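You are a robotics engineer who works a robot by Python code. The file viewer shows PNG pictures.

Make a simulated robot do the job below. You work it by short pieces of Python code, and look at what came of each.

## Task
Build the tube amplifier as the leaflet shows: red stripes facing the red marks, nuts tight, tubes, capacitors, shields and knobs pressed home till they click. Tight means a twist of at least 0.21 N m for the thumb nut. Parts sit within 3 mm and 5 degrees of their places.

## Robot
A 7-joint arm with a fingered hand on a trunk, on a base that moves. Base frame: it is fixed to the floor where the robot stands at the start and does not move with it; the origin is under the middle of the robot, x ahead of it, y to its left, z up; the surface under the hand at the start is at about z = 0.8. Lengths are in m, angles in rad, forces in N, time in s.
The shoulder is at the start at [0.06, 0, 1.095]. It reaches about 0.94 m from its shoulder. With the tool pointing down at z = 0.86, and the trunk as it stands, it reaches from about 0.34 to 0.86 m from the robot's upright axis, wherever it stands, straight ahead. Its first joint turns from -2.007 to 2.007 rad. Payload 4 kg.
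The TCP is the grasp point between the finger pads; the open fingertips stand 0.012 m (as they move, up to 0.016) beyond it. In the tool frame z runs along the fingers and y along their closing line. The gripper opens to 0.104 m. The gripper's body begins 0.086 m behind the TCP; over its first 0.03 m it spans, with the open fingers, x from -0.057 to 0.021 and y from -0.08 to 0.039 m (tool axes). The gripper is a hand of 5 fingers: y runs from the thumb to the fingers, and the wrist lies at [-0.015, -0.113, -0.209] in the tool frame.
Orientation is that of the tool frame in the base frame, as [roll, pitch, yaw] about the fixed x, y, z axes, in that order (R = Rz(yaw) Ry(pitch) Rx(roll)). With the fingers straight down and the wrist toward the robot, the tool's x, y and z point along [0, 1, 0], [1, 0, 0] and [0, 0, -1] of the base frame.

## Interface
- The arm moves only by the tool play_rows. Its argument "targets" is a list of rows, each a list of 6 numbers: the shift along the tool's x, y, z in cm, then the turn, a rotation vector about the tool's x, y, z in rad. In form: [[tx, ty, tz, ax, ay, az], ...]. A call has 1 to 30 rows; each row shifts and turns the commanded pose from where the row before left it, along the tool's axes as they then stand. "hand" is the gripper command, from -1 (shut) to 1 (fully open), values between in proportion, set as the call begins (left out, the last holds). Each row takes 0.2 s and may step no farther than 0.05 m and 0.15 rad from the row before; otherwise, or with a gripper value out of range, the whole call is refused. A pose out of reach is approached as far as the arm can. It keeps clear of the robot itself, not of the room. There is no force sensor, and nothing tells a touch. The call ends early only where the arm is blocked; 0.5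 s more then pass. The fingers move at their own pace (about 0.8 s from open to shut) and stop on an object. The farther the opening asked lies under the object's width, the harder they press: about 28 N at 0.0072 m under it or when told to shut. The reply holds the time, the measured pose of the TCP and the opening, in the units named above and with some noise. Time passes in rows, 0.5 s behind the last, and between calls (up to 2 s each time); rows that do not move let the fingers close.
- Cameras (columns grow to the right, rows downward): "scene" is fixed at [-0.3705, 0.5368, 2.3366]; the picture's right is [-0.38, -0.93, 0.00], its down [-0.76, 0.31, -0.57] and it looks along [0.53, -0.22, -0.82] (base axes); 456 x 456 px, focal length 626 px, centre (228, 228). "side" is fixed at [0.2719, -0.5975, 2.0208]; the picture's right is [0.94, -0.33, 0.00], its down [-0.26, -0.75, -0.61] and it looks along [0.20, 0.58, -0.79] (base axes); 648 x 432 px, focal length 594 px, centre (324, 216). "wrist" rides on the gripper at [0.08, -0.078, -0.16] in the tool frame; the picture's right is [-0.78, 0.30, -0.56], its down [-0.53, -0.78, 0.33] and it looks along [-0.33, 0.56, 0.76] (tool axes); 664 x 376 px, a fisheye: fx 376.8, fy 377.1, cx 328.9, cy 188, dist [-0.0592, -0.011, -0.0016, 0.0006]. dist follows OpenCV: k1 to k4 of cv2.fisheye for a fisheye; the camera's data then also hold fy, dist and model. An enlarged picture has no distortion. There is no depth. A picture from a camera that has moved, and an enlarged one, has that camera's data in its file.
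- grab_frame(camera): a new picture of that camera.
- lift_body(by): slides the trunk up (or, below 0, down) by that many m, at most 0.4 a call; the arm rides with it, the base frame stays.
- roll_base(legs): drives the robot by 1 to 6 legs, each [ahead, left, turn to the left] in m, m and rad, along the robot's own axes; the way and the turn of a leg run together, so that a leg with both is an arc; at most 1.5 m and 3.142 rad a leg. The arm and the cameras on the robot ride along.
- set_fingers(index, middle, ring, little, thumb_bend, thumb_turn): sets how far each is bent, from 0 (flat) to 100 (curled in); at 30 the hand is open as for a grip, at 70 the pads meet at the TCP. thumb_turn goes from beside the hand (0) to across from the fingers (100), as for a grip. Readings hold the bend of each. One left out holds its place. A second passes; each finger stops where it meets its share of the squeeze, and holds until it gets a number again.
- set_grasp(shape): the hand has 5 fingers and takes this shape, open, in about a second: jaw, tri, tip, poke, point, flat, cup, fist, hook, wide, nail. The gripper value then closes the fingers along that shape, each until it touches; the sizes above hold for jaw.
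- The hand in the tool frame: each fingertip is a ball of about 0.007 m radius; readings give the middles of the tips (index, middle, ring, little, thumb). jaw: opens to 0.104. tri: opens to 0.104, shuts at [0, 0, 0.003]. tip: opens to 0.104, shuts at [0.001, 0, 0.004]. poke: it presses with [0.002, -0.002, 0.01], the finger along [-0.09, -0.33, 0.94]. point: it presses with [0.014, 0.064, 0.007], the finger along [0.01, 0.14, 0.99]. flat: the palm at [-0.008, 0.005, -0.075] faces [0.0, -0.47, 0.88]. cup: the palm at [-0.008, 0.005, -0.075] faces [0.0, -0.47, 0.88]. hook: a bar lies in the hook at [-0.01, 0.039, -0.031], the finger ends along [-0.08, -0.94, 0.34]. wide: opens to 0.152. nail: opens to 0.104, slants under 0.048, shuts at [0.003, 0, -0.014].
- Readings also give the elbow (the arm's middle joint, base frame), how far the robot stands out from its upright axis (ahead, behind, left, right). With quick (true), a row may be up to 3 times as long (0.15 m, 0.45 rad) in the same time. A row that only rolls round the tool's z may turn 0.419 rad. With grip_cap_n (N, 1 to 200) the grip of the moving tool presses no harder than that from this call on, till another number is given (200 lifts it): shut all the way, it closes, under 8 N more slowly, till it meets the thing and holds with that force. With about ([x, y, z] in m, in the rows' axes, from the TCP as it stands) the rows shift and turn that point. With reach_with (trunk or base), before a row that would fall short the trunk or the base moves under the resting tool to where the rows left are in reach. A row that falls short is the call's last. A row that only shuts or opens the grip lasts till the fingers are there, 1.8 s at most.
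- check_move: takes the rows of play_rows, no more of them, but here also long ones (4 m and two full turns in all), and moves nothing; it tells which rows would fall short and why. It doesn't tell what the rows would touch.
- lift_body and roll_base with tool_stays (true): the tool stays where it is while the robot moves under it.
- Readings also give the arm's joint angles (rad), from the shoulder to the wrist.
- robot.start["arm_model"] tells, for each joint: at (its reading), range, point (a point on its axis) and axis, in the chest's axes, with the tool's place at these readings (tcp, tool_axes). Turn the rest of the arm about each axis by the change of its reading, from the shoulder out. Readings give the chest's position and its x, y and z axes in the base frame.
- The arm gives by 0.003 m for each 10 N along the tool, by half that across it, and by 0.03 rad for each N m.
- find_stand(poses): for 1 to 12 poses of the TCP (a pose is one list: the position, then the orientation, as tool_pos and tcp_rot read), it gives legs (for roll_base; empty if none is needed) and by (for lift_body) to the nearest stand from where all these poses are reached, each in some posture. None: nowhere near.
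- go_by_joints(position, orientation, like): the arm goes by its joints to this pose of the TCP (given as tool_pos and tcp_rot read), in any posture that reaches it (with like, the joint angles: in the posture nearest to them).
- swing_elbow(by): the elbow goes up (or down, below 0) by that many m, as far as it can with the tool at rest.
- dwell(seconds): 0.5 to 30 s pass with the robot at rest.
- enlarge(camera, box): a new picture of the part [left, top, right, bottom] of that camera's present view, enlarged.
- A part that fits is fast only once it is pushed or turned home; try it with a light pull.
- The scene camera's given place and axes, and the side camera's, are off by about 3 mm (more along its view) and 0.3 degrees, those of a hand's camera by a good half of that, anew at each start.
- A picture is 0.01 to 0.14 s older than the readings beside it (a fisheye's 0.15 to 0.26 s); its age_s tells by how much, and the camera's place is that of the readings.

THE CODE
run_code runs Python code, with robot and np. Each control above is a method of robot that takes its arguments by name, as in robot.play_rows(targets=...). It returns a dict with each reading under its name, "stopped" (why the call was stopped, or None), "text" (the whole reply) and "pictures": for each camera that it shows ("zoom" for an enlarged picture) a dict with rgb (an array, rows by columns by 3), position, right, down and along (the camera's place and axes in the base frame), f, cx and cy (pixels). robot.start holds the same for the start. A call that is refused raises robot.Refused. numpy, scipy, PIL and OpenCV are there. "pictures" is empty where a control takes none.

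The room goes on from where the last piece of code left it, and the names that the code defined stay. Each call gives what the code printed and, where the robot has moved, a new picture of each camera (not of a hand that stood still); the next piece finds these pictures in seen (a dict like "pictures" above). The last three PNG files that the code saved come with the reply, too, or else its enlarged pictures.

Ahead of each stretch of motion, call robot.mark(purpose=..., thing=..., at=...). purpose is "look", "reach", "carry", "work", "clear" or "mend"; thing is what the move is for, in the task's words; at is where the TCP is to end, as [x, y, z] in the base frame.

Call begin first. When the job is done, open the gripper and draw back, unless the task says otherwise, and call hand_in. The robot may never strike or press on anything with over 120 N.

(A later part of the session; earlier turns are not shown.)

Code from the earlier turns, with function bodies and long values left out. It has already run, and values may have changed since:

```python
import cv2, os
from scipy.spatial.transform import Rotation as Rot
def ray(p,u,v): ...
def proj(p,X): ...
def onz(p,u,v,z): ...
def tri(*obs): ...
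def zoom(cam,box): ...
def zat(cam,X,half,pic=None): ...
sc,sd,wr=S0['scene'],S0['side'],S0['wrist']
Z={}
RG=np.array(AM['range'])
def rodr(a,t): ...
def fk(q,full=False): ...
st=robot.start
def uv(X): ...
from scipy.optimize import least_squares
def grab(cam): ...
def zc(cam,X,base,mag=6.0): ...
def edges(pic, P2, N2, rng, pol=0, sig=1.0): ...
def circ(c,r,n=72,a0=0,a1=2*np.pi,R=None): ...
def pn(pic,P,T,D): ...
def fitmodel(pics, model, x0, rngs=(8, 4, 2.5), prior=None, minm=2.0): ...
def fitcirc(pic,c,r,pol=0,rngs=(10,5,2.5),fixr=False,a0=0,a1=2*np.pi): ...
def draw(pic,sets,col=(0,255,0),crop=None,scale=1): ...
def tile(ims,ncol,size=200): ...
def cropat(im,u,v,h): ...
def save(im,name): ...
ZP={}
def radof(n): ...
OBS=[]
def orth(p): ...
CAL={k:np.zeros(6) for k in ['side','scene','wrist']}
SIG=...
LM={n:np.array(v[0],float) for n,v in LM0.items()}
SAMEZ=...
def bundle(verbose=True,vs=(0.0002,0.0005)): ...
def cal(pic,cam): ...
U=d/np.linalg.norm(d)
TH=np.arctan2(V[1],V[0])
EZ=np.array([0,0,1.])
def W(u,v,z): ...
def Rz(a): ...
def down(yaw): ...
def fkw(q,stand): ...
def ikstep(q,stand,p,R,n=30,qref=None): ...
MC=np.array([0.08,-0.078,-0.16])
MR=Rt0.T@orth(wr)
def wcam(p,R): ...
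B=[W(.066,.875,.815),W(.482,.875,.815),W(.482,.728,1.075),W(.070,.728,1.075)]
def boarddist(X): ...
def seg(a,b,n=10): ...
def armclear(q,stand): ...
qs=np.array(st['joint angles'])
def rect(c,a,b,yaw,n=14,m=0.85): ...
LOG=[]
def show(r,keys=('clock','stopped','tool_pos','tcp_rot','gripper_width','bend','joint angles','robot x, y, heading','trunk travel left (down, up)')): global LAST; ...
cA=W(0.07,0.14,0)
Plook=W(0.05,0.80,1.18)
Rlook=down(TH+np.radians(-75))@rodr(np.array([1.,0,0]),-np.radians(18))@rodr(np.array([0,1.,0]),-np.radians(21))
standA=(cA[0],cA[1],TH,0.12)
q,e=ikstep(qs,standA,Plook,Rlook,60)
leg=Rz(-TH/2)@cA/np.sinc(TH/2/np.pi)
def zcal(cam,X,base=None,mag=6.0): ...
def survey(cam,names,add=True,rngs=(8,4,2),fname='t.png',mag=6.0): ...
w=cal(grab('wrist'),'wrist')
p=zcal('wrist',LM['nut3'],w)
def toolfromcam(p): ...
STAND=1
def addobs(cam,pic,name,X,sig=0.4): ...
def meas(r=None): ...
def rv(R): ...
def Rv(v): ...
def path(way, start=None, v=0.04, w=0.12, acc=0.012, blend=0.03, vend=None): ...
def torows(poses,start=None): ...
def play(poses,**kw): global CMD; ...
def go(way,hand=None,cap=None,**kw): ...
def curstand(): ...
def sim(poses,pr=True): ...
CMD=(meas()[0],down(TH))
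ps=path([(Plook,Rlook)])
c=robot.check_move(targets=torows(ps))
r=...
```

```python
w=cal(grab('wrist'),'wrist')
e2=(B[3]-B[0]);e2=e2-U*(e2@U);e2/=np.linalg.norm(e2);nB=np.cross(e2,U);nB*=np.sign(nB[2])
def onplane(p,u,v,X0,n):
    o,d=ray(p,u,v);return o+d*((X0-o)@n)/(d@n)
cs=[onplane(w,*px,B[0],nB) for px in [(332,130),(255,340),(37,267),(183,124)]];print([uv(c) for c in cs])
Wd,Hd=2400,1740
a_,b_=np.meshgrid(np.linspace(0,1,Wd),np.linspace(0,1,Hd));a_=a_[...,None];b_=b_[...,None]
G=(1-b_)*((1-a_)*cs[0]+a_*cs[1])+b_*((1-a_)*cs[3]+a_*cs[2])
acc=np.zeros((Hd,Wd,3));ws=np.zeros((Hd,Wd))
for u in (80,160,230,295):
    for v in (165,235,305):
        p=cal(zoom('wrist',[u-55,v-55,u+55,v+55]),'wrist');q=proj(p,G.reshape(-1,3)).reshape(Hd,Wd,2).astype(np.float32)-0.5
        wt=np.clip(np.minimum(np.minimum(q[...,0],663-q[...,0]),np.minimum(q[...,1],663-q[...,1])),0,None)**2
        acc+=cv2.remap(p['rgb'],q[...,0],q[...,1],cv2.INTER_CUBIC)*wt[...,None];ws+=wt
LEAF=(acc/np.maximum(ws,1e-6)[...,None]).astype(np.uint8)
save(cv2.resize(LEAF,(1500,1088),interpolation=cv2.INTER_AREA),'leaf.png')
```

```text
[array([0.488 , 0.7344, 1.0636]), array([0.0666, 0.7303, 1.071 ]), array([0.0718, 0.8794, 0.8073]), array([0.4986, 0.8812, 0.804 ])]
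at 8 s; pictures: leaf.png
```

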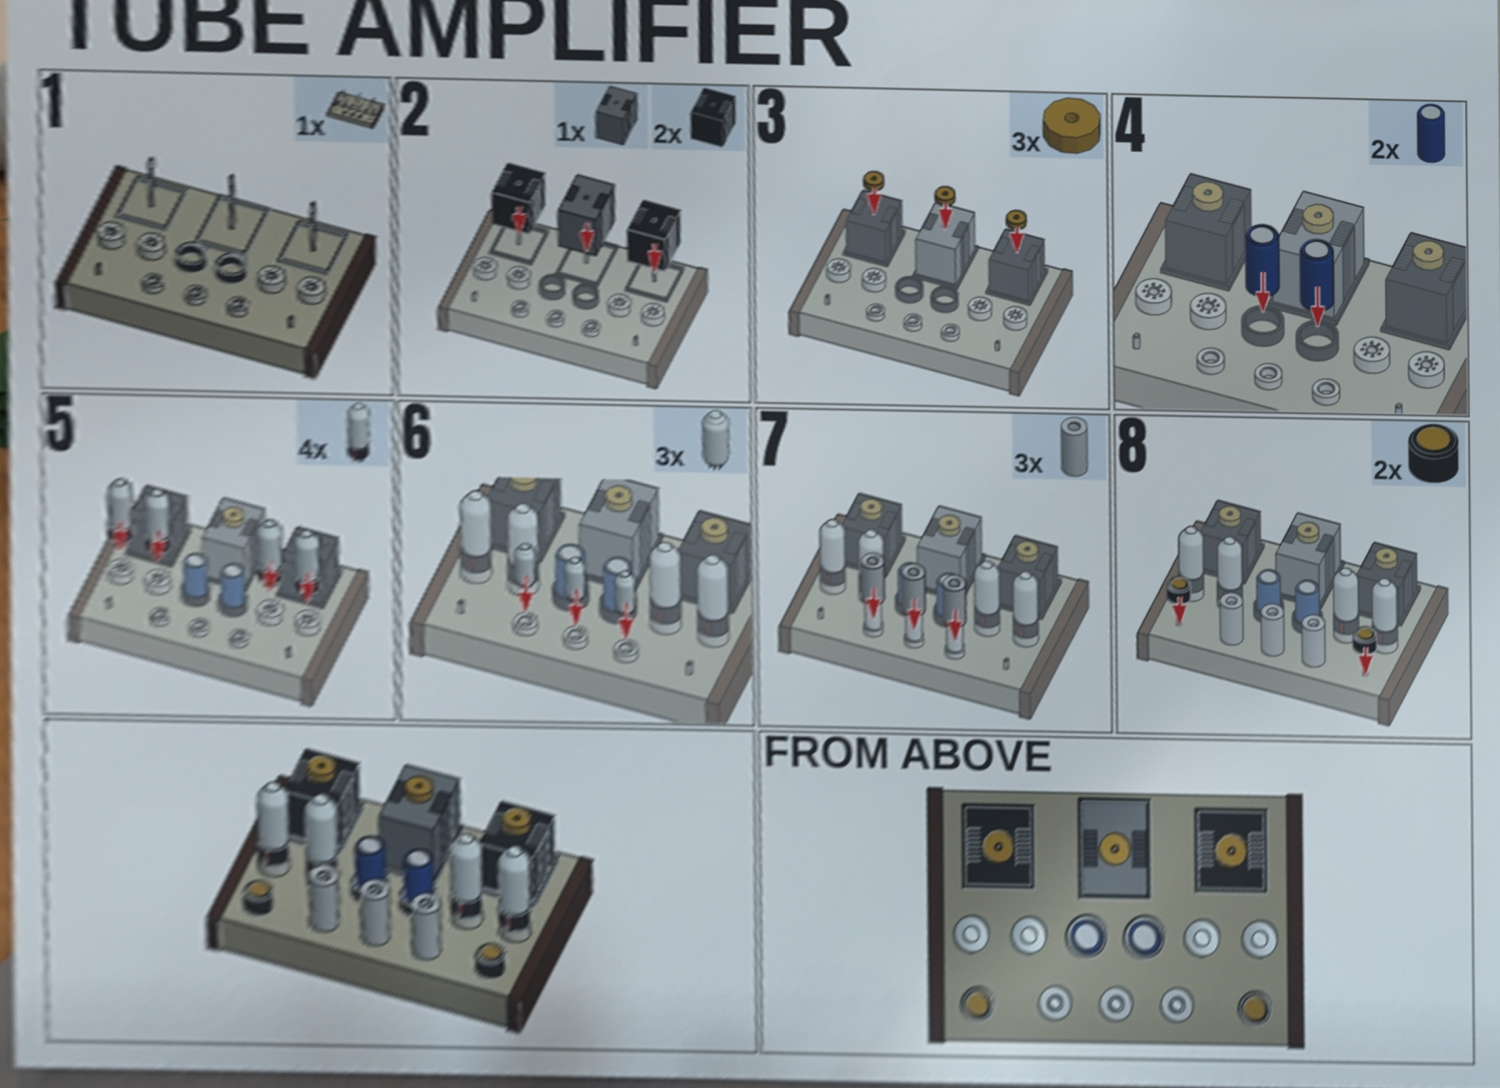

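```python
def bundle(verbose=True,vs=(0.0003,0.001),ss=(0.004,0.004,0.001,0.005)):
    global VIEWS,STOFF
    names=sorted({o['name'] for o in OBS});cams=['side','scene','wrist']
    views=list(dict.fromkeys([tuple(o['pos']) for o in OBS if o['cam']=='wrist']));stands=sorted({o['stand'] for o in OBS if o['cam']=='wrist'}-{STAND})
    n1=18+6*len(views);nv=n1+4*len(stands)
    x0=np.concatenate([CAL[c] for c in cams]+[np.zeros(nv-18)]+[LM[n] for n in names])
    ci=np.array([cams.index(o['cam']) for o in OBS]);li=np.array([names.index(o['name']) for o in OBS]);vi=np.array([views.index(tuple(o['pos'])) if o['cam']=='wrist' else len(views) for o in OBS])
    si=np.array([stands.index(o['stand']) if o['cam']=='wrist' and o['stand']!=STAND else len(stands) for o in OBS])
    pos=np.array([o['pos'] for o in OBS]);Rm=np.array([o['R'] for o in OBS]);xy=np.array([[o['x'],o['y']] for o in OBS]);s=np.array([o['s'] for o in OBS])
    L0=np.array([LM[n] for n in names]);zg=[[names.index(n) for n in g if n in names] for g in SAMEZ];zg=[g for g in zg if len(g)>1]
    def res(x):
        C=x[:18].reshape(3,6);Vw=np.vstack([x[18:n1].reshape(-1,6),np.zeros(6)]);Sx=np.vstack([x[n1:nv].reshape(-1,4),np.zeros(4)]);L=x[nv:].reshape(-1,3)
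        D=C[ci]+Vw[vi];X=L[li];S=Sx[si];X=X+S[:,:3]+S[:,3:]*np.cross(EZ,X-[.6,.1,0])
        c=np.einsum('nij,ni->nj',Rm,X-pos)-D[:,:3]
        c=Rot.from_rotvec(-D[:,3:]).apply(c)
        out=[((c[:,:2]/c[:,2:]-xy)/s[:,None]).ravel()]+[C[i]/SIG[k] for i,k in enumerate(cams)]+[(Vw[:-1]/np.repeat(vs,3)).ravel(),(Sx[:-1]/np.array(ss)).ravel(),((L-L0)/0.1).ravel()]
        for g in zg: out.append((L[g,2]-L[g,2].mean())/0.00005)
        return np.concatenate(out)
    sol=least_squares(res,x0,x_scale=1e-3,loss='soft_l1',f_scale=2,max_nfev=30)
    x=sol.x;cov=np.linalg.inv(sol.jac.T@sol.jac);sd_=np.sqrt(np.diag(cov))
    for i,k in enumerate(cams):
        CAL[k]=x[6*i:6*i+6]
        if verbose: print(k,(CAL[k]*1000).round(2),'+-',(sd_[6*i:6*i+6]*1000).round(2))
    for i,n in enumerate(names):
        LM[n]=x[nv+3*i:nv+3*i+3]
        if verbose>1: print(n,uv(LM[n]),(sd_[nv+3*i:nv+3*i+3]*1000).round(1))
    e=sol.fun[:2*len(OBS)].reshape(-1,2);VIEWS=dict(zip(views,x[18:n1].reshape(-1,6)));STOFF=dict(zip(stands,x[n1:nv].reshape(-1,4)))
    if verbose:
        print('rms',np.sqrt((e**2).mean()).round(2),'worst',[(OBS[i]['cam'],OBS[i]['name'],e[i].round(1)) for i in np.argsort(-np.abs(e).max(1))[:3]])
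        print('views',(x[18:n1].reshape(-1,6)*1000).round(2)[-5:],'stands',(x[n1:nv].reshape(-1,4)*1000).round(2))
bundle(1)
o=survey('wrist',['capR','knobR','knobL','oct2','oct3','oct4'],add=False,rngs=(16,8,3,2))
```

```text
side [-0.18  1.23  0.19 -0.35  2.83  5.23] +- [2.4  2.34 3.35 1.36 1.64 1.65]
scene [-0.12 -1.29 -0.39 -0.73  0.59 -2.45] +- [2.28 2.09 3.63 1.16 1.6  1.79]
wrist [-0.61 -0.34 -0.62  1.35 -0.65 -0.77] +- [1.73 1.66 2.36 1.88 1.79 1.74]
rms 0.23 worst [('wrist', 'shield2', array([0.8, 0.5])), ('side', 'shield1', array([ 0.7, -0. ])), ('scene', 'shield2', array([-0.6,  0.4]))]
views [[ 0.02 -0.02 -0.02  0.26  0.2   0.1 ]
 [-0.03  0.02  0.01 -0.11 -0.28 -0.19]] stands [[-2.38 -0.71 -0.38  1.03]]
wrist capR [-2.4 -0.1] 10.95 0.07 True
wrist knobR [-2.49 -0.31] 9.87 0.04 True
wrist knobL [-2.71 -0.75] 9.98 0.05 True
wrist oct2 [-1.2   0.28] 15.94 0.07 True
wrist oct3 [-1.01  1.01] 15.93 0.06 True
wrist oct4 [-1.17  1.2 ] 15.94 0.06 True
at 8 s; pictures: t.png
```

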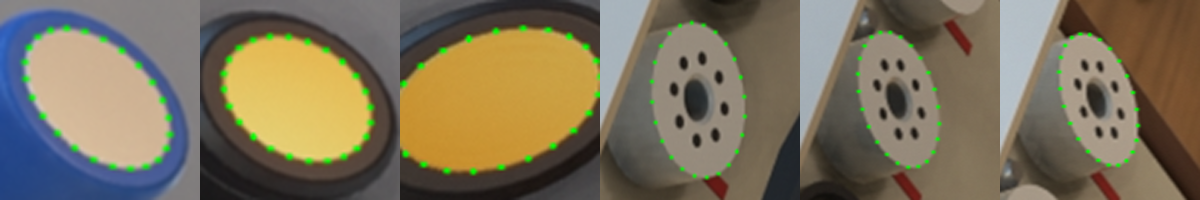

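```python
for n,(p,c) in o.items(): addobs('wrist',p,n,c,0.25)
bundle(0)
o=survey('scene',['oct1','oct2','nov1'],rngs=(6,3,2))
bundle(2)
d=LM['oct4']-LM['oct1'];U=d/np.linalg.norm(d);U[2]=0;V=np.array([-U[1],U[0],0]);TH=np.arctan2(V[1],V[0]);print(np.degrees(TH))
C0=(LM['oct1']+LM['oct4'])/2;print(uv(C0))
def rectify(p,X,hu,hv,res=0.0002):
    gu,gv=np.meshgrid(np.arange(-hu,hu,res)+res/2,-(np.arange(-hv,hv,res)+res/2));G=X+gu[...,None]*U+gv[...,None]*V
    q=proj(p,G.reshape(-1,3)).reshape(*gu.shape,2).astype(np.float32)-0.5;return cv2.remap(p['rgb'],q[...,0],q[...,1],cv2.INTER_CUBIC)
bs=cal(grab('side'),'side');bc=cal(grab('scene'),'scene')
FZ={}
for i,du in enumerate([-.105,0,.105]):
    X=C0+du*U+0.072*V+0.015*EZ
    FZ[i,'side']=zcal('side',X,bs);FZ[i,'scene']=zcal('scene',X,bc)
save(np.hstack([FZ[i,'side']['rgb'][:,108:540] for i in range(3)]),'a.png');save(np.hstack([FZ[i,'scene']['rgb'] for i in range(3)]),'b.png')
```

```text
scene oct1 [ 0.04 -0.18] 16.05 0.06 True
numpy/_core/fromnumeric.py:3860: RuntimeWarning: Mean of empty slice.
  return _methods._mean(a, axis=axis, dtype=dtype,
numpy/_core/_methods.py:144: RuntimeWarning: invalid value encountered in scalar divide
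  ret = ret.dtype.type(ret / rcount)
scene oct2 [0. 0.] 16.0 nan False
scene nov1 [0. 0.] 12.2 nan False
side [-0.91  1.3   1.28  0.04  2.24  5.4 ] +- [1.62 1.91 2.8  1.16 1.14 1.33]
scene [-0.27 -0.4   0.84 -0.59  0.83 -2.3 ] +- [2.02 1.88 3.62 0.87 1.23 1.41]
wrist [-0.73 -1.03 -1.99  0.14 -0.07 -0.69] +- [1.42 1.24 1.28 1.27 1.2  1.4 ]
T1 [-0.1912  0.4736  0.8699] [1.1 0.9 2.1]
T2 [0.0777 0.4908 0.8699] [0.9 0.7 2.1]
TP [-0.0692  0.8259  0.8778] [1.1 0.9 2.2]
capL [-0.0177  0.7578  0.8702] [1.  0.8 2.2]
capR [0.3491 0.9385 0.8702] [1.4 1.2 2.2]
knobL [0.0135 0.8792 0.8314] [1.1 0.9 2.3]
knobR [0.2534 0.9226 0.8314] [1.3 1.1 2.3]
nov1 [0.285  0.4766 0.8686] [1.  1.  2.1]
nov2 [0.34   0.4765 0.8686] [1.  1.1 2.1]
nov3 [0.3949 0.4765 0.8686] [1.  1.2 2.1]
nut1 [-0.1125  0.4978  0.8248] [1.  0.8 2.2]
nut2 [-0.0125  0.4899  0.8248] [1.  0.7 2.2]
oct1 [0.2101 0.5346 0.8737] [0.9 0.9 2.1]
oct2 [0.2621 0.5346 0.8737] [0.9 0.9 2.1]
oct3 [0.418  0.5345 0.8737] [1.  1.2 2.1]
oct4 [0.47   0.5343 0.8737] [1.1 1.3 2.1]
shield1 [-0.2046  0.9114  0.87  ] [1.2 1.2 2.3]
shield2 [-0.1447  0.8018  0.8699] [1.1 1.  2.3]
shield3 [-0.1395  0.7178  0.87  ] [1.  0.9 2.3]
rms 0.27 worst [('scene', 'shield2', array([-0.8,  0.3])), ('wrist', 'shield2', array([0.8, 0.7])), ('side', 'shield1', array([0.8, 0.4]))]
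views [[ 0.   -0.01  0.01  0.42 -0.05  0.32]
 [-0.13  0.12  0.07 -0.7  -1.14 -0.51]
 [ 0.11 -0.13 -0.1   0.26  1.2   0.1 ]] stands [[-1.75 -0.29  0.01  0.41]]
22.011955802172075
[0.3395 0.5348 0.8737]
at 8 s; pictures: t.png, a.png, b.png
```

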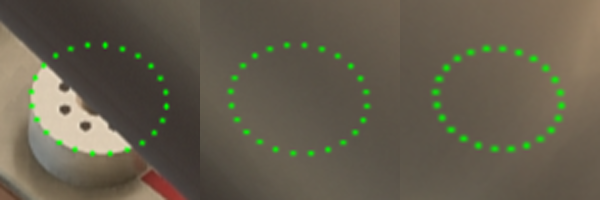

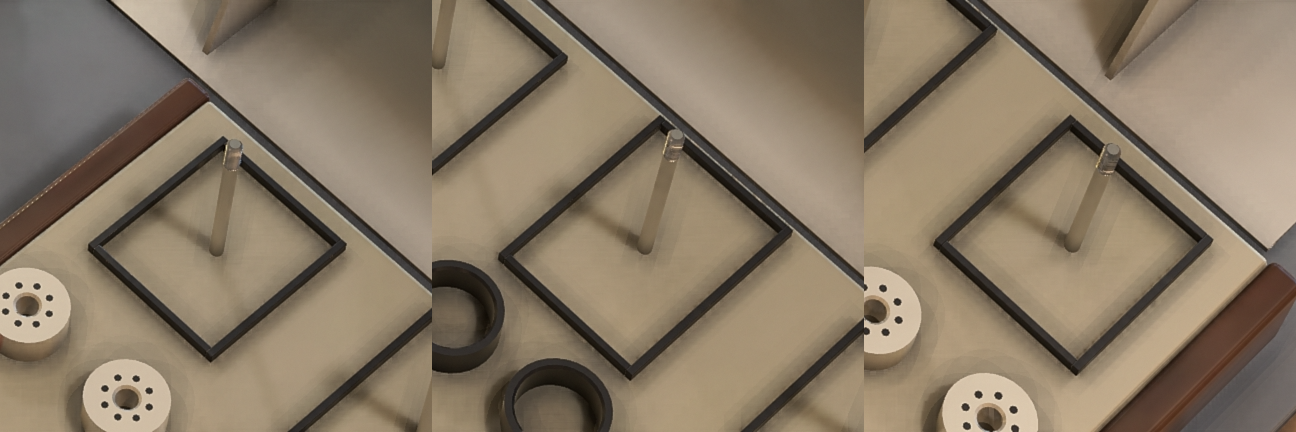

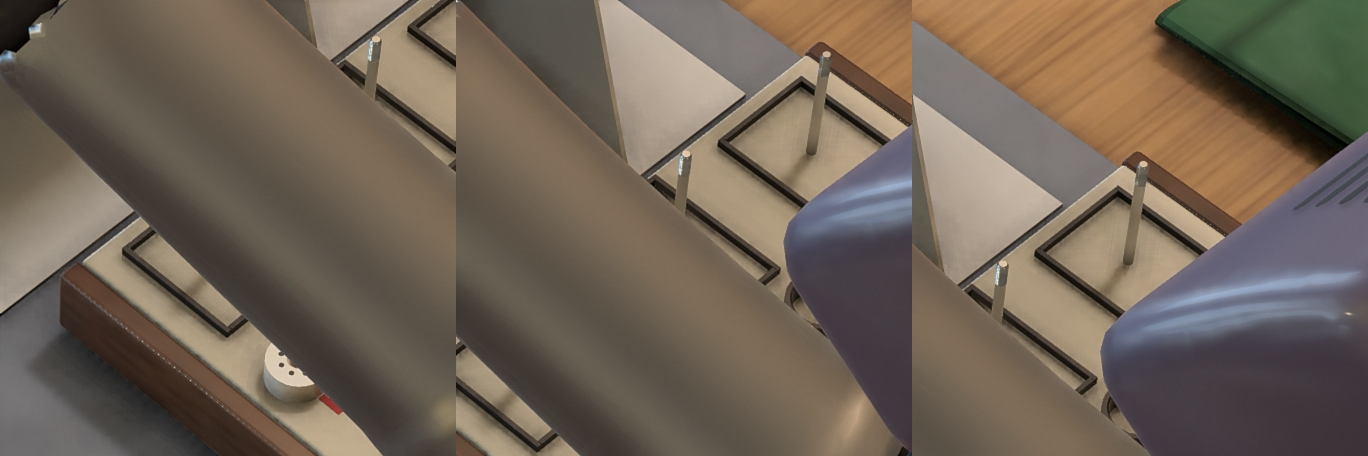

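```python
OBS[:]=[o_ for o_ in OBS if not(o_['cam']=='scene' and o_['name']=='oct1')]
def rel(X): return (uv(X)-uv(C0))*1000
for nm,a,b in [('p3top',(FZ[2,'side'],1112-864+108,149),(FZ[2,'scene'],1143-912,164)),('p2top',(FZ[1,'side'],676-432+108,134),(FZ[1,'scene'],686-456,154)),('p3bot',(FZ[2,'side'],1073-864+108,246.5),(FZ[2,'scene'],1128-912,260.5))]:
    X,e=tri(a,b);print(nm,uv(X),rel(X),e)
ims=[]
for i,du in enumerate([-.105,0,.105]):
    im=rectify(FZ[i,'side'],C0+du*U+0.072*V-0.010*EZ,.045,.055);ims.append(im)
save(np.hstack(ims),'a.png')
c1=cal(Z['c1'],'scene');save(np.hstack([rectify(p,C0+.105*U+0.072*V-0.010*EZ,.045,.055) for p in (FZ[2,'side'],c1)]),'b.png')
```

```text
p3top [0.4441 0.6107 0.9338] [104.6557  75.9171  60.1604] [0.2, 0.2]
p2top [0.3392 0.6106 0.9419] [-0.3283 75.8029 68.2021] [0.1, 0.1]
p3bot [0.4449 0.611  0.8597] [105.4177  76.2228 -13.9183] [0.2, 0.2]
at 8 s; pictures: a.png, b.png
```

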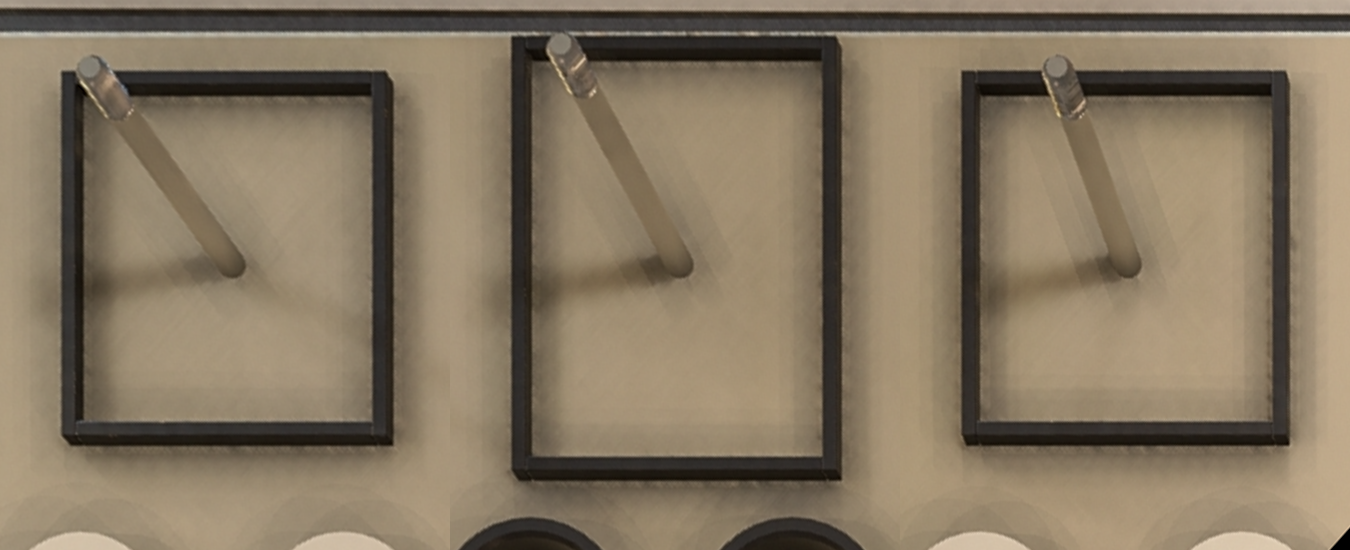

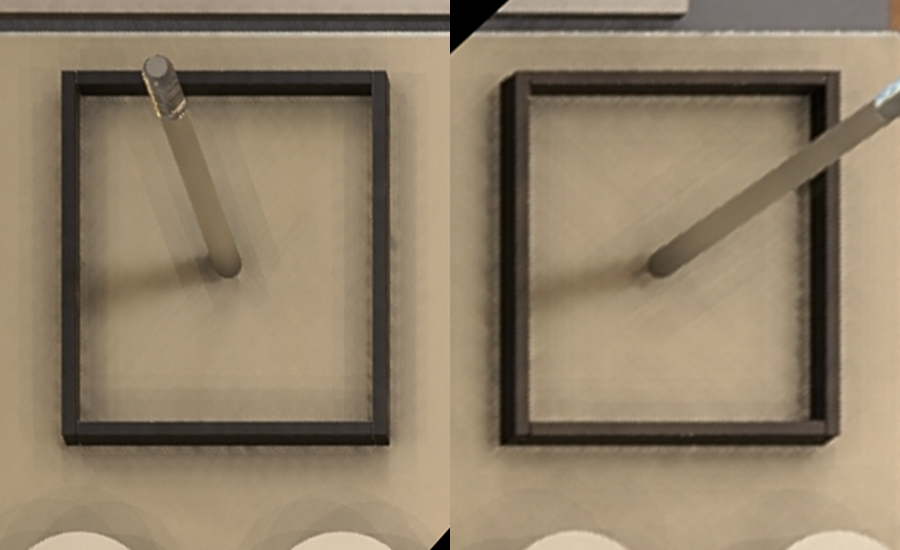

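```python
def boxmodel(c,R,dims,pic,n=12,m=0.85,which='all'):
    # visible edges of a box whose top centre is c
    a,b,h=dims;hs=np.array([a,b,h])/2;cc=np.array(c)-R[:,2]*h/2;cam=R.T@(pic['position']-cc);out=[];s=np.linspace(-m,m,n)
    for ax in range(3):
        j,k=[i for i in range(3) if i!=ax]
        for sj in(-1,1):
            for sk in(-1,1):
                vj=sj*cam[j]>hs[j]+0.002;vk=sk*cam[k]>hs[k]+0.002
                if vj or vk:
                    P=np.zeros((n,3));P[:,ax]=s*hs[ax];P[:,j]=sj*hs[j];P[:,k]=sk*hs[k];D=np.zeros(3);D[j]=sj;D[k]=sk
                    out.append((cc+P@R.T,np.tile(R[:,ax],(n,1)),np.tile(R@D,(n,1)),0,(ax,sj,sk)))
    return out
BOX={}
ims=[]
for n,y0,dm in [('T1',11.5,(.057,.065,.056)),('T2',24.5,(.057,.065,.056)),('TP',11-90,(.057,.080,.064))]:
    ps=[cal(ZP[c,n],c) for c in ['side','scene']]
    keep={id(p):[e[4] for e in boxmodel(LM[n],Rz(TH+np.radians(y0)),dm,p)] for p in ps}
    mod=lambda x,p:[e[:4] for e in boxmodel(LM[n]+[x[0],x[1],0],Rz(TH+x[2]),x[3:6],p)]
    x,e=fitmodel(ps,mod,[0,0,np.radians(y0),*dm],rngs=(6,3,2));print(n,(x[:2]*1000).round(2),np.degrees(x[2]),x[3:]*1000,e,LM[n][2]-x[5]);BOX[n]=(TH+x[2],x[3:])
    for p in ps: u,v=proj(p,LM[n]-[0,0,.03]);ims.append(cropat(draw(p,[m[0] for m in mod(x,p)]),u,v,170))
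save(tile(ims,6,230),'t.png')
csc,csd=cal(sc,'scene'),cal(sd,'side')
for n,a,b in [('gusR_base',(275,162),(472,319)),('gusR_top',(266,108),(512,254)),('gusL_top',(205,151),(429,184)),('boardTL',(188,157),(387,152)),('boardTR',(294,82),(544,273))]:
    X,e=tri((csc,*a),(csd,*b));print(n,uv(X),e)
pm,Rm_=meas();a=zcal('side',pm+Rm_@[0,-.03,-.08],bs,4);b=zcal('scene',pm+Rm_@[0,-.03,-.1],bc,4)
save(np.hstack([cv2.resize(a['rgb'],(684,456)),b['rgb']]),'a.png')
```

```text
T1 [-0.29 -0.13] 11.862144567268418 [65.032  57.7824 59.5509] 0.08801892929946892 0.8103084410990777
T2 [-0.07  0.03] 24.75766962454266 [65.0471 57.7334 59.6982] 0.10885925421386936 0.8101638674207108
TP [-3.37  0.91] -75.92294678697542 [58.3152 79.4168 65.7418] 0.18856418951425016 0.812044612376328
gusR_base [0.4001 0.7022 0.8087] [0.1, 0.1]
gusR_top [0.4016 0.7613 1.0093] [4.4, 4.4]
gusL_top [0.1595 0.7737 1.0028] [9.7, 9.7]
boardTL [0.0677 0.7325 1.0722] [1.4, 1.4]
boardTR [0.4841 0.7281 1.0759] [0.1, 0.1]
at 8 s; pictures: t.png, a.png
```

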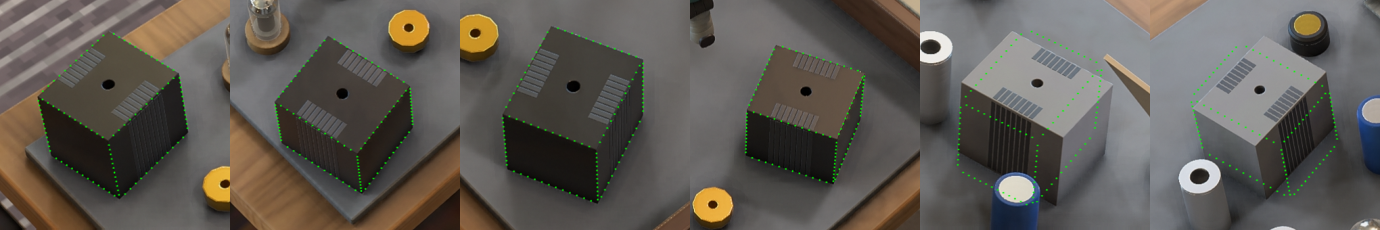

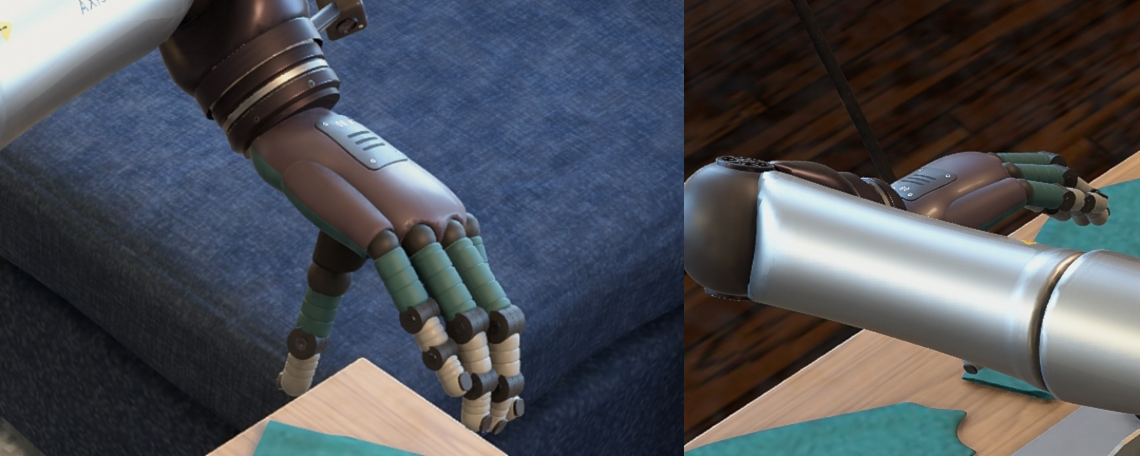

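```python
n='TP';ps=[cal(ZP[c,n],c) for c in ['side','scene']]
mod=lambda x,p:[e[:4] for e in boxmodel(LM[n]+[x[0],x[1],0],Rz(TH+x[2]),x[3:6],p)]
x,e=fitmodel(ps,mod,[0,0,np.radians(-79),.08,.0575,.068],rngs=(6,3,2));print(n,(x[:2]*1000).round(2),np.degrees(x[2]),x[3:]*1000,e,LM[n][2]-x[5]);BOX[n]=(TH+x[2],x[3:])
ims=[]
for p in ps: u,v=proj(p,LM[n]-[0,0,.03]);ims.append(cropat(draw(p,[m[0] for m in mod(x,p)]),u,v,170))
save(tile(ims,2,340),'t.png')
ZM=0.810
Rg=down(BOX['TP'][0]);Pg=LM['TP']+[0,0,-0.012]
ps=path([(W(-0.04,0.815,1.08),down(BOX['TP'][0])@rodr(np.array([1.,0,0]),-0.08)),(Pg+[0,0,0.075],Rg),(Pg,Rg)],blend=0.05);o=sim(ps);print(o[:,1]);print(robot.check_move(targets=torows(ps))['text'])
```

```text
TP [-0.23 -0.16] -78.87199327094352 [79.7512 57.3136 67.434 ] 0.12818562803425101 0.8103524405616362
sim max err 0.0 min board clear 0.036 q end [-0.37  1.42  0.09  0.72 -0.76  1.26  2.11] limit margin [1.59 1.28 2.47 0.67 1.96 0.21 0.89]
[0.1085 0.0935 0.0777 0.0562 0.0413 0.036  0.0374 0.0468 0.0508 0.0524 0.053  0.052 ]
every row is in reach
fingertips at the last pose, as now bent (base frame): [[0.778, 0.329, 0.864], [0.764, 0.319, 0.863], [0.75, 0.309, 0.867], [0.736, 0.303, 0.886], [0.709, 0.424, 0.865]]
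at 8 s; pictures: scene, wrist, side, t.png
```

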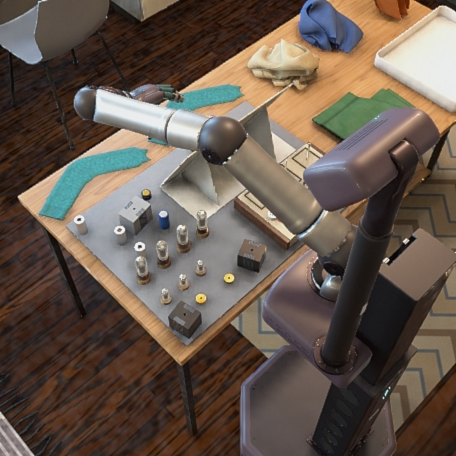

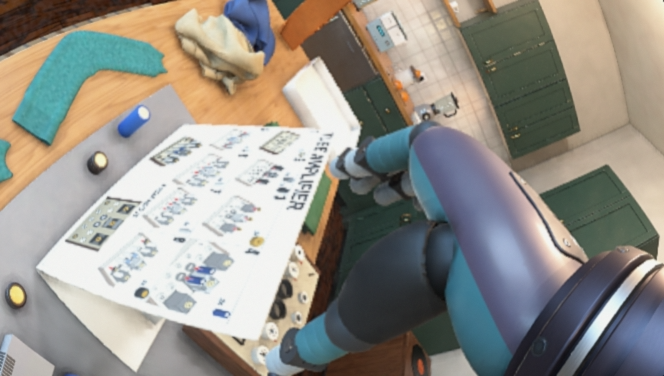

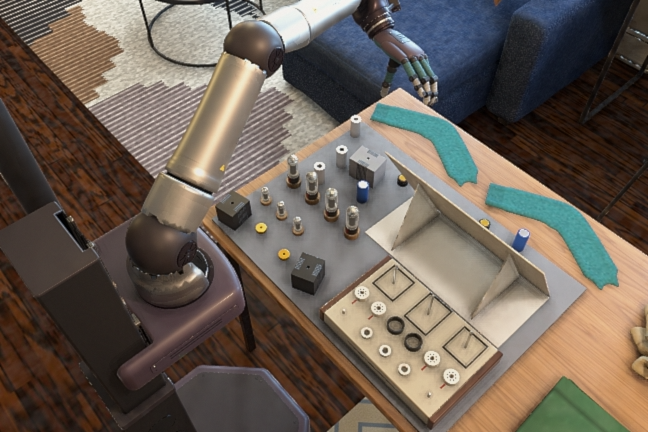

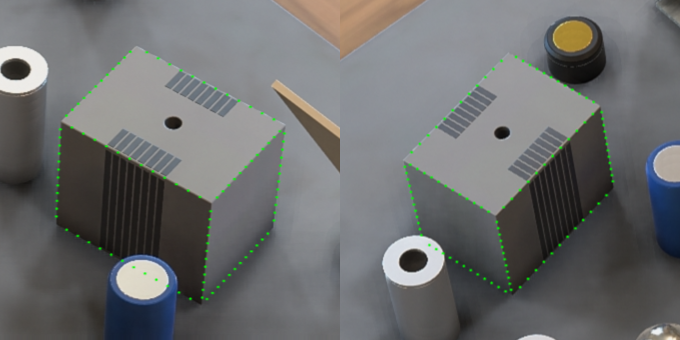

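```python
Pg=LM['TP']+[0,0,-0.010]+Rg@[0.003,0.001,0]
robot.mark(purpose='reach',thing='power transformer',at=Pg.tolist())
r=robot.set_grasp(shape='tri');show(r);print(r['fingertips'])
r=go([(W(-0.05,0.818,1.08),down(BOX['TP'][0])@rodr(np.array([1.,0,0]),-0.08)),(Pg+[0,0,0.10],Rg),(Pg+[0,0,0.035],Rg)],hand=0.77,blend=0.05);print(r['fingertips'])
```

```text
clock: 9.0 | stopped: None | tool_pos: [0.7596, 0.253, 1.1805] | tcp_rot: [2.811, 0.345, 0.529] | gripper_width: 0.1023 | bend: [31.0, 30.0, 92.0, 92.0, 30.0, 97.0] | joint angles: [-0.293, 0.991, -0.031, 0.763, -0.908, 1.761, 1.513] | robot x, y, heading: [0.1579, -0.0149, 0.387] | trunk travel left (down, up): [-0.792, 0.198]
[[0.0077, 0.0578, 0.0032], [-0.0084, 0.0591, 0.0045], [-0.0252, -0.0073, -0.051], [-0.0361, -0.0095, -0.0548], [-0.0001, -0.0593, 0.0025]]
clock: 11.7 | stopped: None | gripper_width: 0.0909 | bend: [35.0, 35.0, 95.0, 96.0, 36.0, 98.0] | joint angles: [-0.33, 1.311, 0.094, 0.824, -0.763, 1.241, 2.089]
  uvz [-0.0693  0.83    0.905 ] err mm [1.1 0.1 2.2] mrad [ 1.1 -2.8 -4.4] rows 11
[[0.0091, 0.0539, 0.0041], [-0.0089, 0.0526, 0.0037], [-0.0255, -0.0063, -0.055], [-0.0376, -0.0081, -0.0622], [0.0007, -0.0532, 0.003]]
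at 12 s; pictures: scene, wrist, side
```

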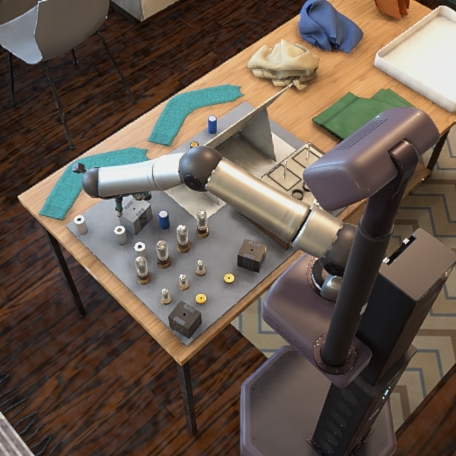

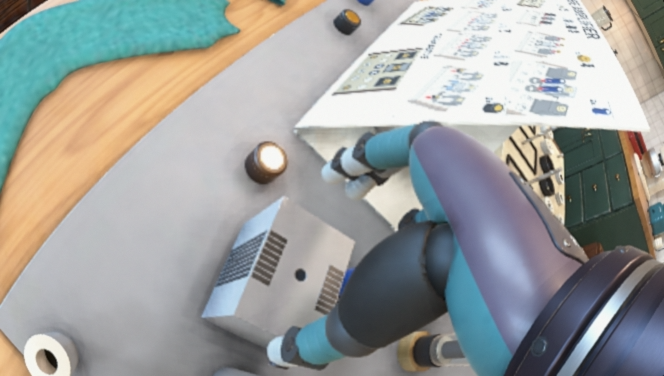

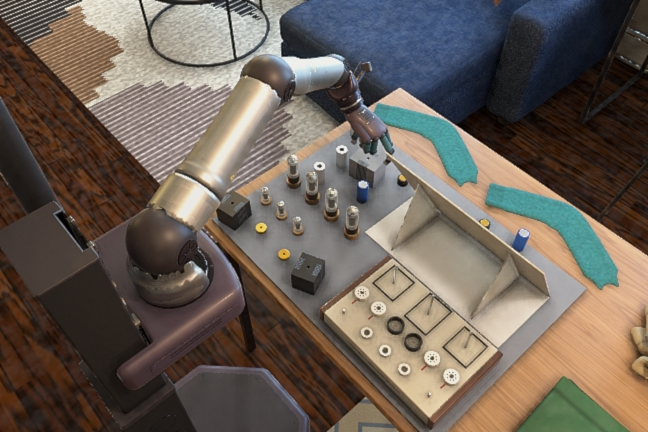

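```python
w=cal(grab('wrist'),'wrist');print(r['pictures']['wrist']['position'],seen['wrist']['position'],w['raw']['position'],toolfromcam(w)[0],r['tool_pos'],CMD[0])
o=survey('wrist',['TP','knobL','shield1','knobR'],rngs=(16,8,3,2),add=True)
def sphere(c,r,pic,n=24):
    d=c-pic['position'];d/=np.linalg.norm(d);a=np.cross(d,[0.1,0.2,1]);a/=np.linalg.norm(a);b=np.cross(d,a);return circ(c,r,n,R=np.array([a,b,d]).T)
def tipsW(r=None):
    r=r or LAST;p,R=meas(r);return p+np.array(r['fingertips'])@R.T
T=tipsW()
a=cal(zoom('wrist',[190,130,430,370]),'wrist');b=zcal('side',LM['TP'],bs);c=zcal('scene',LM['TP'],bc)
save(draw(a,[sphere(t,.007,a)[0] for t in T[[0,1,4]]]+[m[0] for m in boxmodel(LM['TP'],Rz(BOX['TP'][0]),BOX['TP'][1],a)]),'a.png')
save(np.hstack([cv2.resize(draw(b,[sphere(t,.007,b)[0] for t in T[[0,1,4]]]),(684,456)),draw(c,[sphere(t,.007,c)[0] for t in T[[0,1,4]]])]),'b.png')
```

```text
Traceback (most recent call last):
  File "code27", line 2, in <module>
    w=cal(grab('wrist'),'wrist');print(r['pictures']['wrist']['position'],seen['wrist']['position'],w['raw']['position'],toolfromcam(w)[0],r['tool_pos'],CMD[0])
                                       ~~~~~~~~~~~~~^^^^^^^^^
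KeyError: 'wrist'
at 12 s; pictures: none, as the robot has not moved
```

```python
print(seen['wrist']['position'],w['raw']['position'],toolfromcam(w)[0],r['tool_pos'],CMD[0])
o=survey('wrist',['TP','knobL','shield1','knobR'],rngs=(16,8,3,2),add=True)
def sphere(c,r,pic,n=24):
    d=c-pic['position'];d/=np.linalg.norm(d);a=np.cross(d,[0.1,0.2,1]);a/=np.linalg.norm(a);b=np.cross(d,a);return circ(c,r,n,R=np.array([a,b,d]).T)
def tipsW(r=None):
    r=r or LAST;p,R=meas(r);return p+np.array(r['fingertips'])@R.T
T=tipsW()
a=cal(zoom('wrist',[190,130,430,370]),'wrist');b=zcal('side',LM['TP'],bs);c=zcal('scene',LM['TP'],bc)
save(draw(a,[sphere(t,.007,a)[0] for t in T[[0,1,4]]]+[m[0] for m in boxmodel(LM['TP'],Rz(BOX['TP'][0]),BOX['TP'][1],a)]),'a.png')
save(np.hstack([cv2.resize(draw(b,[sphere(t,.007,b)[0] for t in T[[0,1,4]]]),(684,456)),draw(c,[sphere(t,.007,c)[0] for t in T[[0,1,4]]])]),'b.png')
```

```text
[0.7686 0.4826 1.0669] [0.7686 0.4826 1.0669] [0.7449 0.3733 0.9069] [0.7435, 0.3753, 0.905] [0.7424 0.3752 0.9028]
wrist TP [-0.8  -0.75] 3.83 0.18 True
wrist knobL [-0.87 -0.54] 9.8 0.12 True
wrist shield1 [-1.34 -1.37] 14.39 0.11 True
wrist knobR [-0.65  0.18] 10.04 0.19 True
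at 12 s; pictures: t.png, a.png, b.png
```

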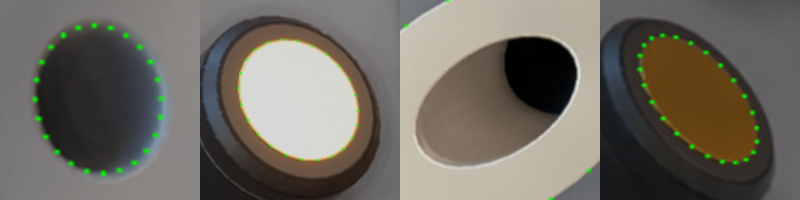

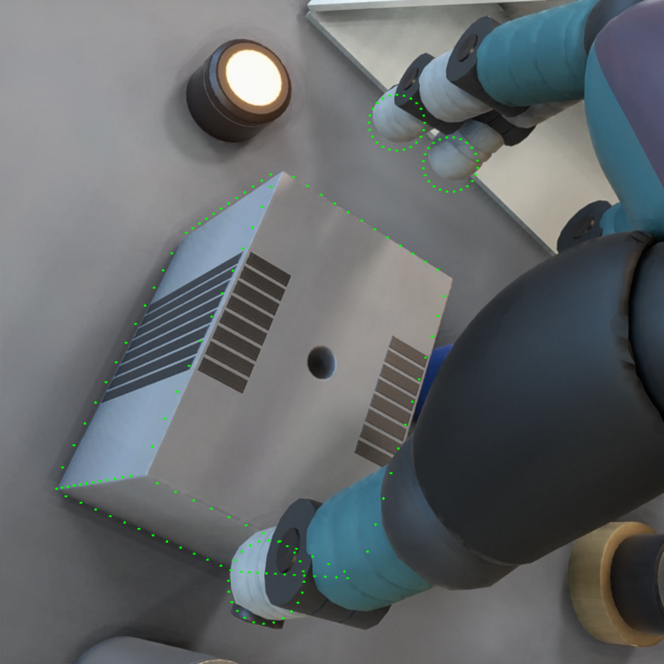

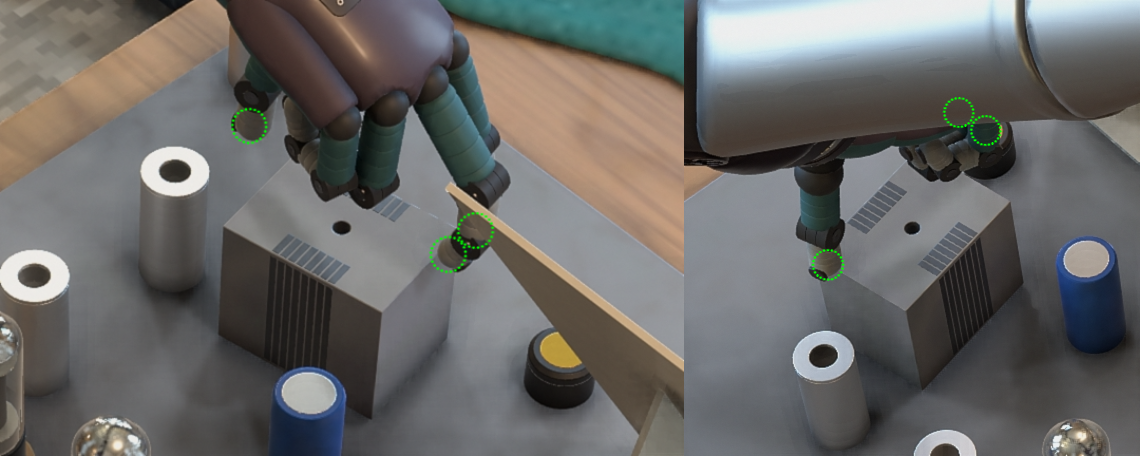

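```python
OBS[:]=OBS[:-4]
STAT=[]
def stat():
    w=grab('wrist');p,R=meas();STAT.append((CMD[0].copy(),CMD[1].copy(),p,R,np.array(w['position']),orth(w)))
    print('  cam in reading',(R.T@(w['position']-p)*1000).round(1),(rv(R.T@orth(w)@MR.T)*1000).round(1),' cam in cmd',(CMD[1].T@(w['position']-CMD[0])*1000).round(1),(rv(CMD[1].T@orth(w)@MR.T)*1000).round(1))
    return cal(w,'wrist')
def hold(n=1,hand=None,cap=None):
    k={}
    if hand is not None:k['hand']=float(hand)
    if cap is not None:k['grip_cap_n']=cap
    return play([CMD]*n,**k)
stat()
Pg=Pg+[0,0,-0.002]
r=go([(Pg,Rg)],v=0.015,acc=0.006);stat()
r=hold(1,hand=-1);print(r['fingertips']);w=stat()
```

```text
cam in reading [  79.8  -76.4 -161.7] [-2.7 -0.3 -4.4]  cam in cmd [  80.6  -75.6 -164.1] [-3.3  2.7 -0. ]
clock: 13.1 | stopped: None | gripper_width: 0.0909 | bend: [35.0, 35.0, 95.0, 96.0, 36.0, 98.0] | joint angles: [-0.337, 1.393, 0.08, 0.775, -0.761, 1.211, 2.107]
  uvz [-0.0664  0.8302  0.8671] err mm [ 2.4 -2.5  1.3] mrad [ 1.1 -2.8 -4.4] rows 5
  cam in reading [  80.4  -77.7 -160.5] [-1.8  0.8 -2.5]  cam in cmd [  80.9  -74.  -162. ] [-2.4  3.8  1.9]
clock: 14.5 | stopped: None | gripper_width: 0.0751 | bend: [44.0, 44.0, 97.0, 98.0, 39.0, 99.0] | joint angles: [-0.337, 1.393, 0.08, 0.773, -0.759, 1.213, 2.107]
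  uvz [-0.0673  0.83    0.8667] err mm [ 1.9 -1.7  0.9] mrad [ 1.1 -2.8 -4.4] rows 1
[[0.0089, 0.0413, 0.0052], [-0.0092, 0.0417, 0.0037], [-0.0248, -0.0068, -0.0575], [-0.0359, -0.0074, -0.064], [0.0001, -0.047, 0.0033]]
  cam in reading [  81.4  -76.8 -160.9] [-0.3 -1.4 -2.2]  cam in cmd [  81.9  -74.  -162. ] [-0.9  1.6  2.2]
at 15 s; pictures: scene, wrist, side
```

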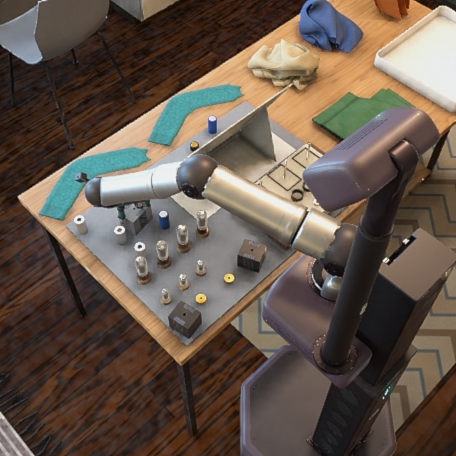

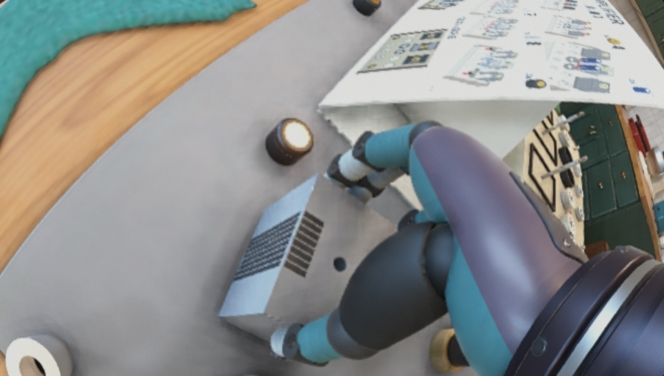

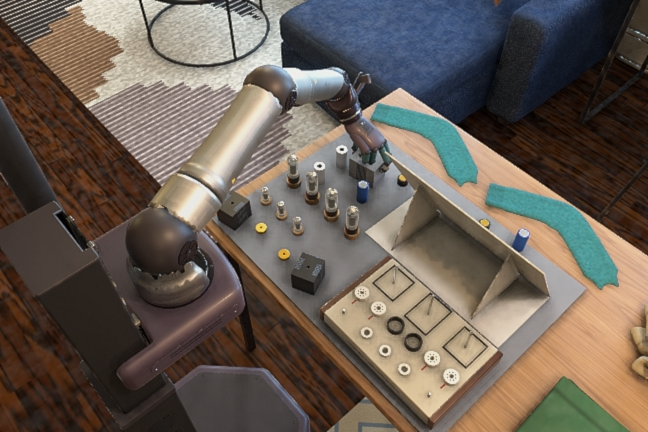

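```python
POST={1:C0+W(-.105,.076,.0602),2:C0+W(0,.076,.0682),3:C0+W(.105,.076,.0602)}
robot.mark(purpose='carry',thing='power transformer',at=(POST[2]+[0,0,-0.026]).tolist())
r=play(path([(Pg+[0,0,0.07],Rg)],v=0.025,acc=0.008)+[(Pg+[0,0,0.07],Rg)]);print(r['fingertips']);w=stat()
X=LM['TP']+[0,0,0.07]
a=cal(zoom('wrist',[200,150,420,370]),'wrist');b=zcal('side',X-[0,0,.03],bs);c=zcal('scene',X-[0,0,.03],bc)
f=lambda p:draw(p,[m[0] for m in boxmodel(X,Rz(BOX['TP'][0]),BOX['TP'][1],p)])
save(f(a),'a.png');save(np.hstack([cv2.resize(f(b),(684,456)),f(c)]),'b.png')
```

```text
clock: 16.5 | stopped: None | gripper_width: 0.075 | bend: [44.0, 44.0, 100.0, 100.0, 40.0, 99.0] | joint angles: [-0.321, 1.239, 0.108, 0.866, -0.768, 1.269, 2.075]
  uvz [-0.0684  0.8296  0.9377] err mm [ 1.1 -0.8  1.9] mrad [-0.5 -3.9 -4.4] rows 7
[[0.0089, 0.0413, 0.0052], [-0.0096, 0.041, 0.0035], [-0.0254, -0.0043, -0.0648], [-0.0371, -0.0064, -0.0711], [0.0008, -0.0471, 0.0031]]
  cam in reading [  80.3  -75.4 -158.9] [-0.5  0.3 -2.4]  cam in cmd [  80.6  -74.1 -160.8] [-3.1  3.3  2. ]
at 16 s; pictures: scene, wrist, side, a.png, b.png
```

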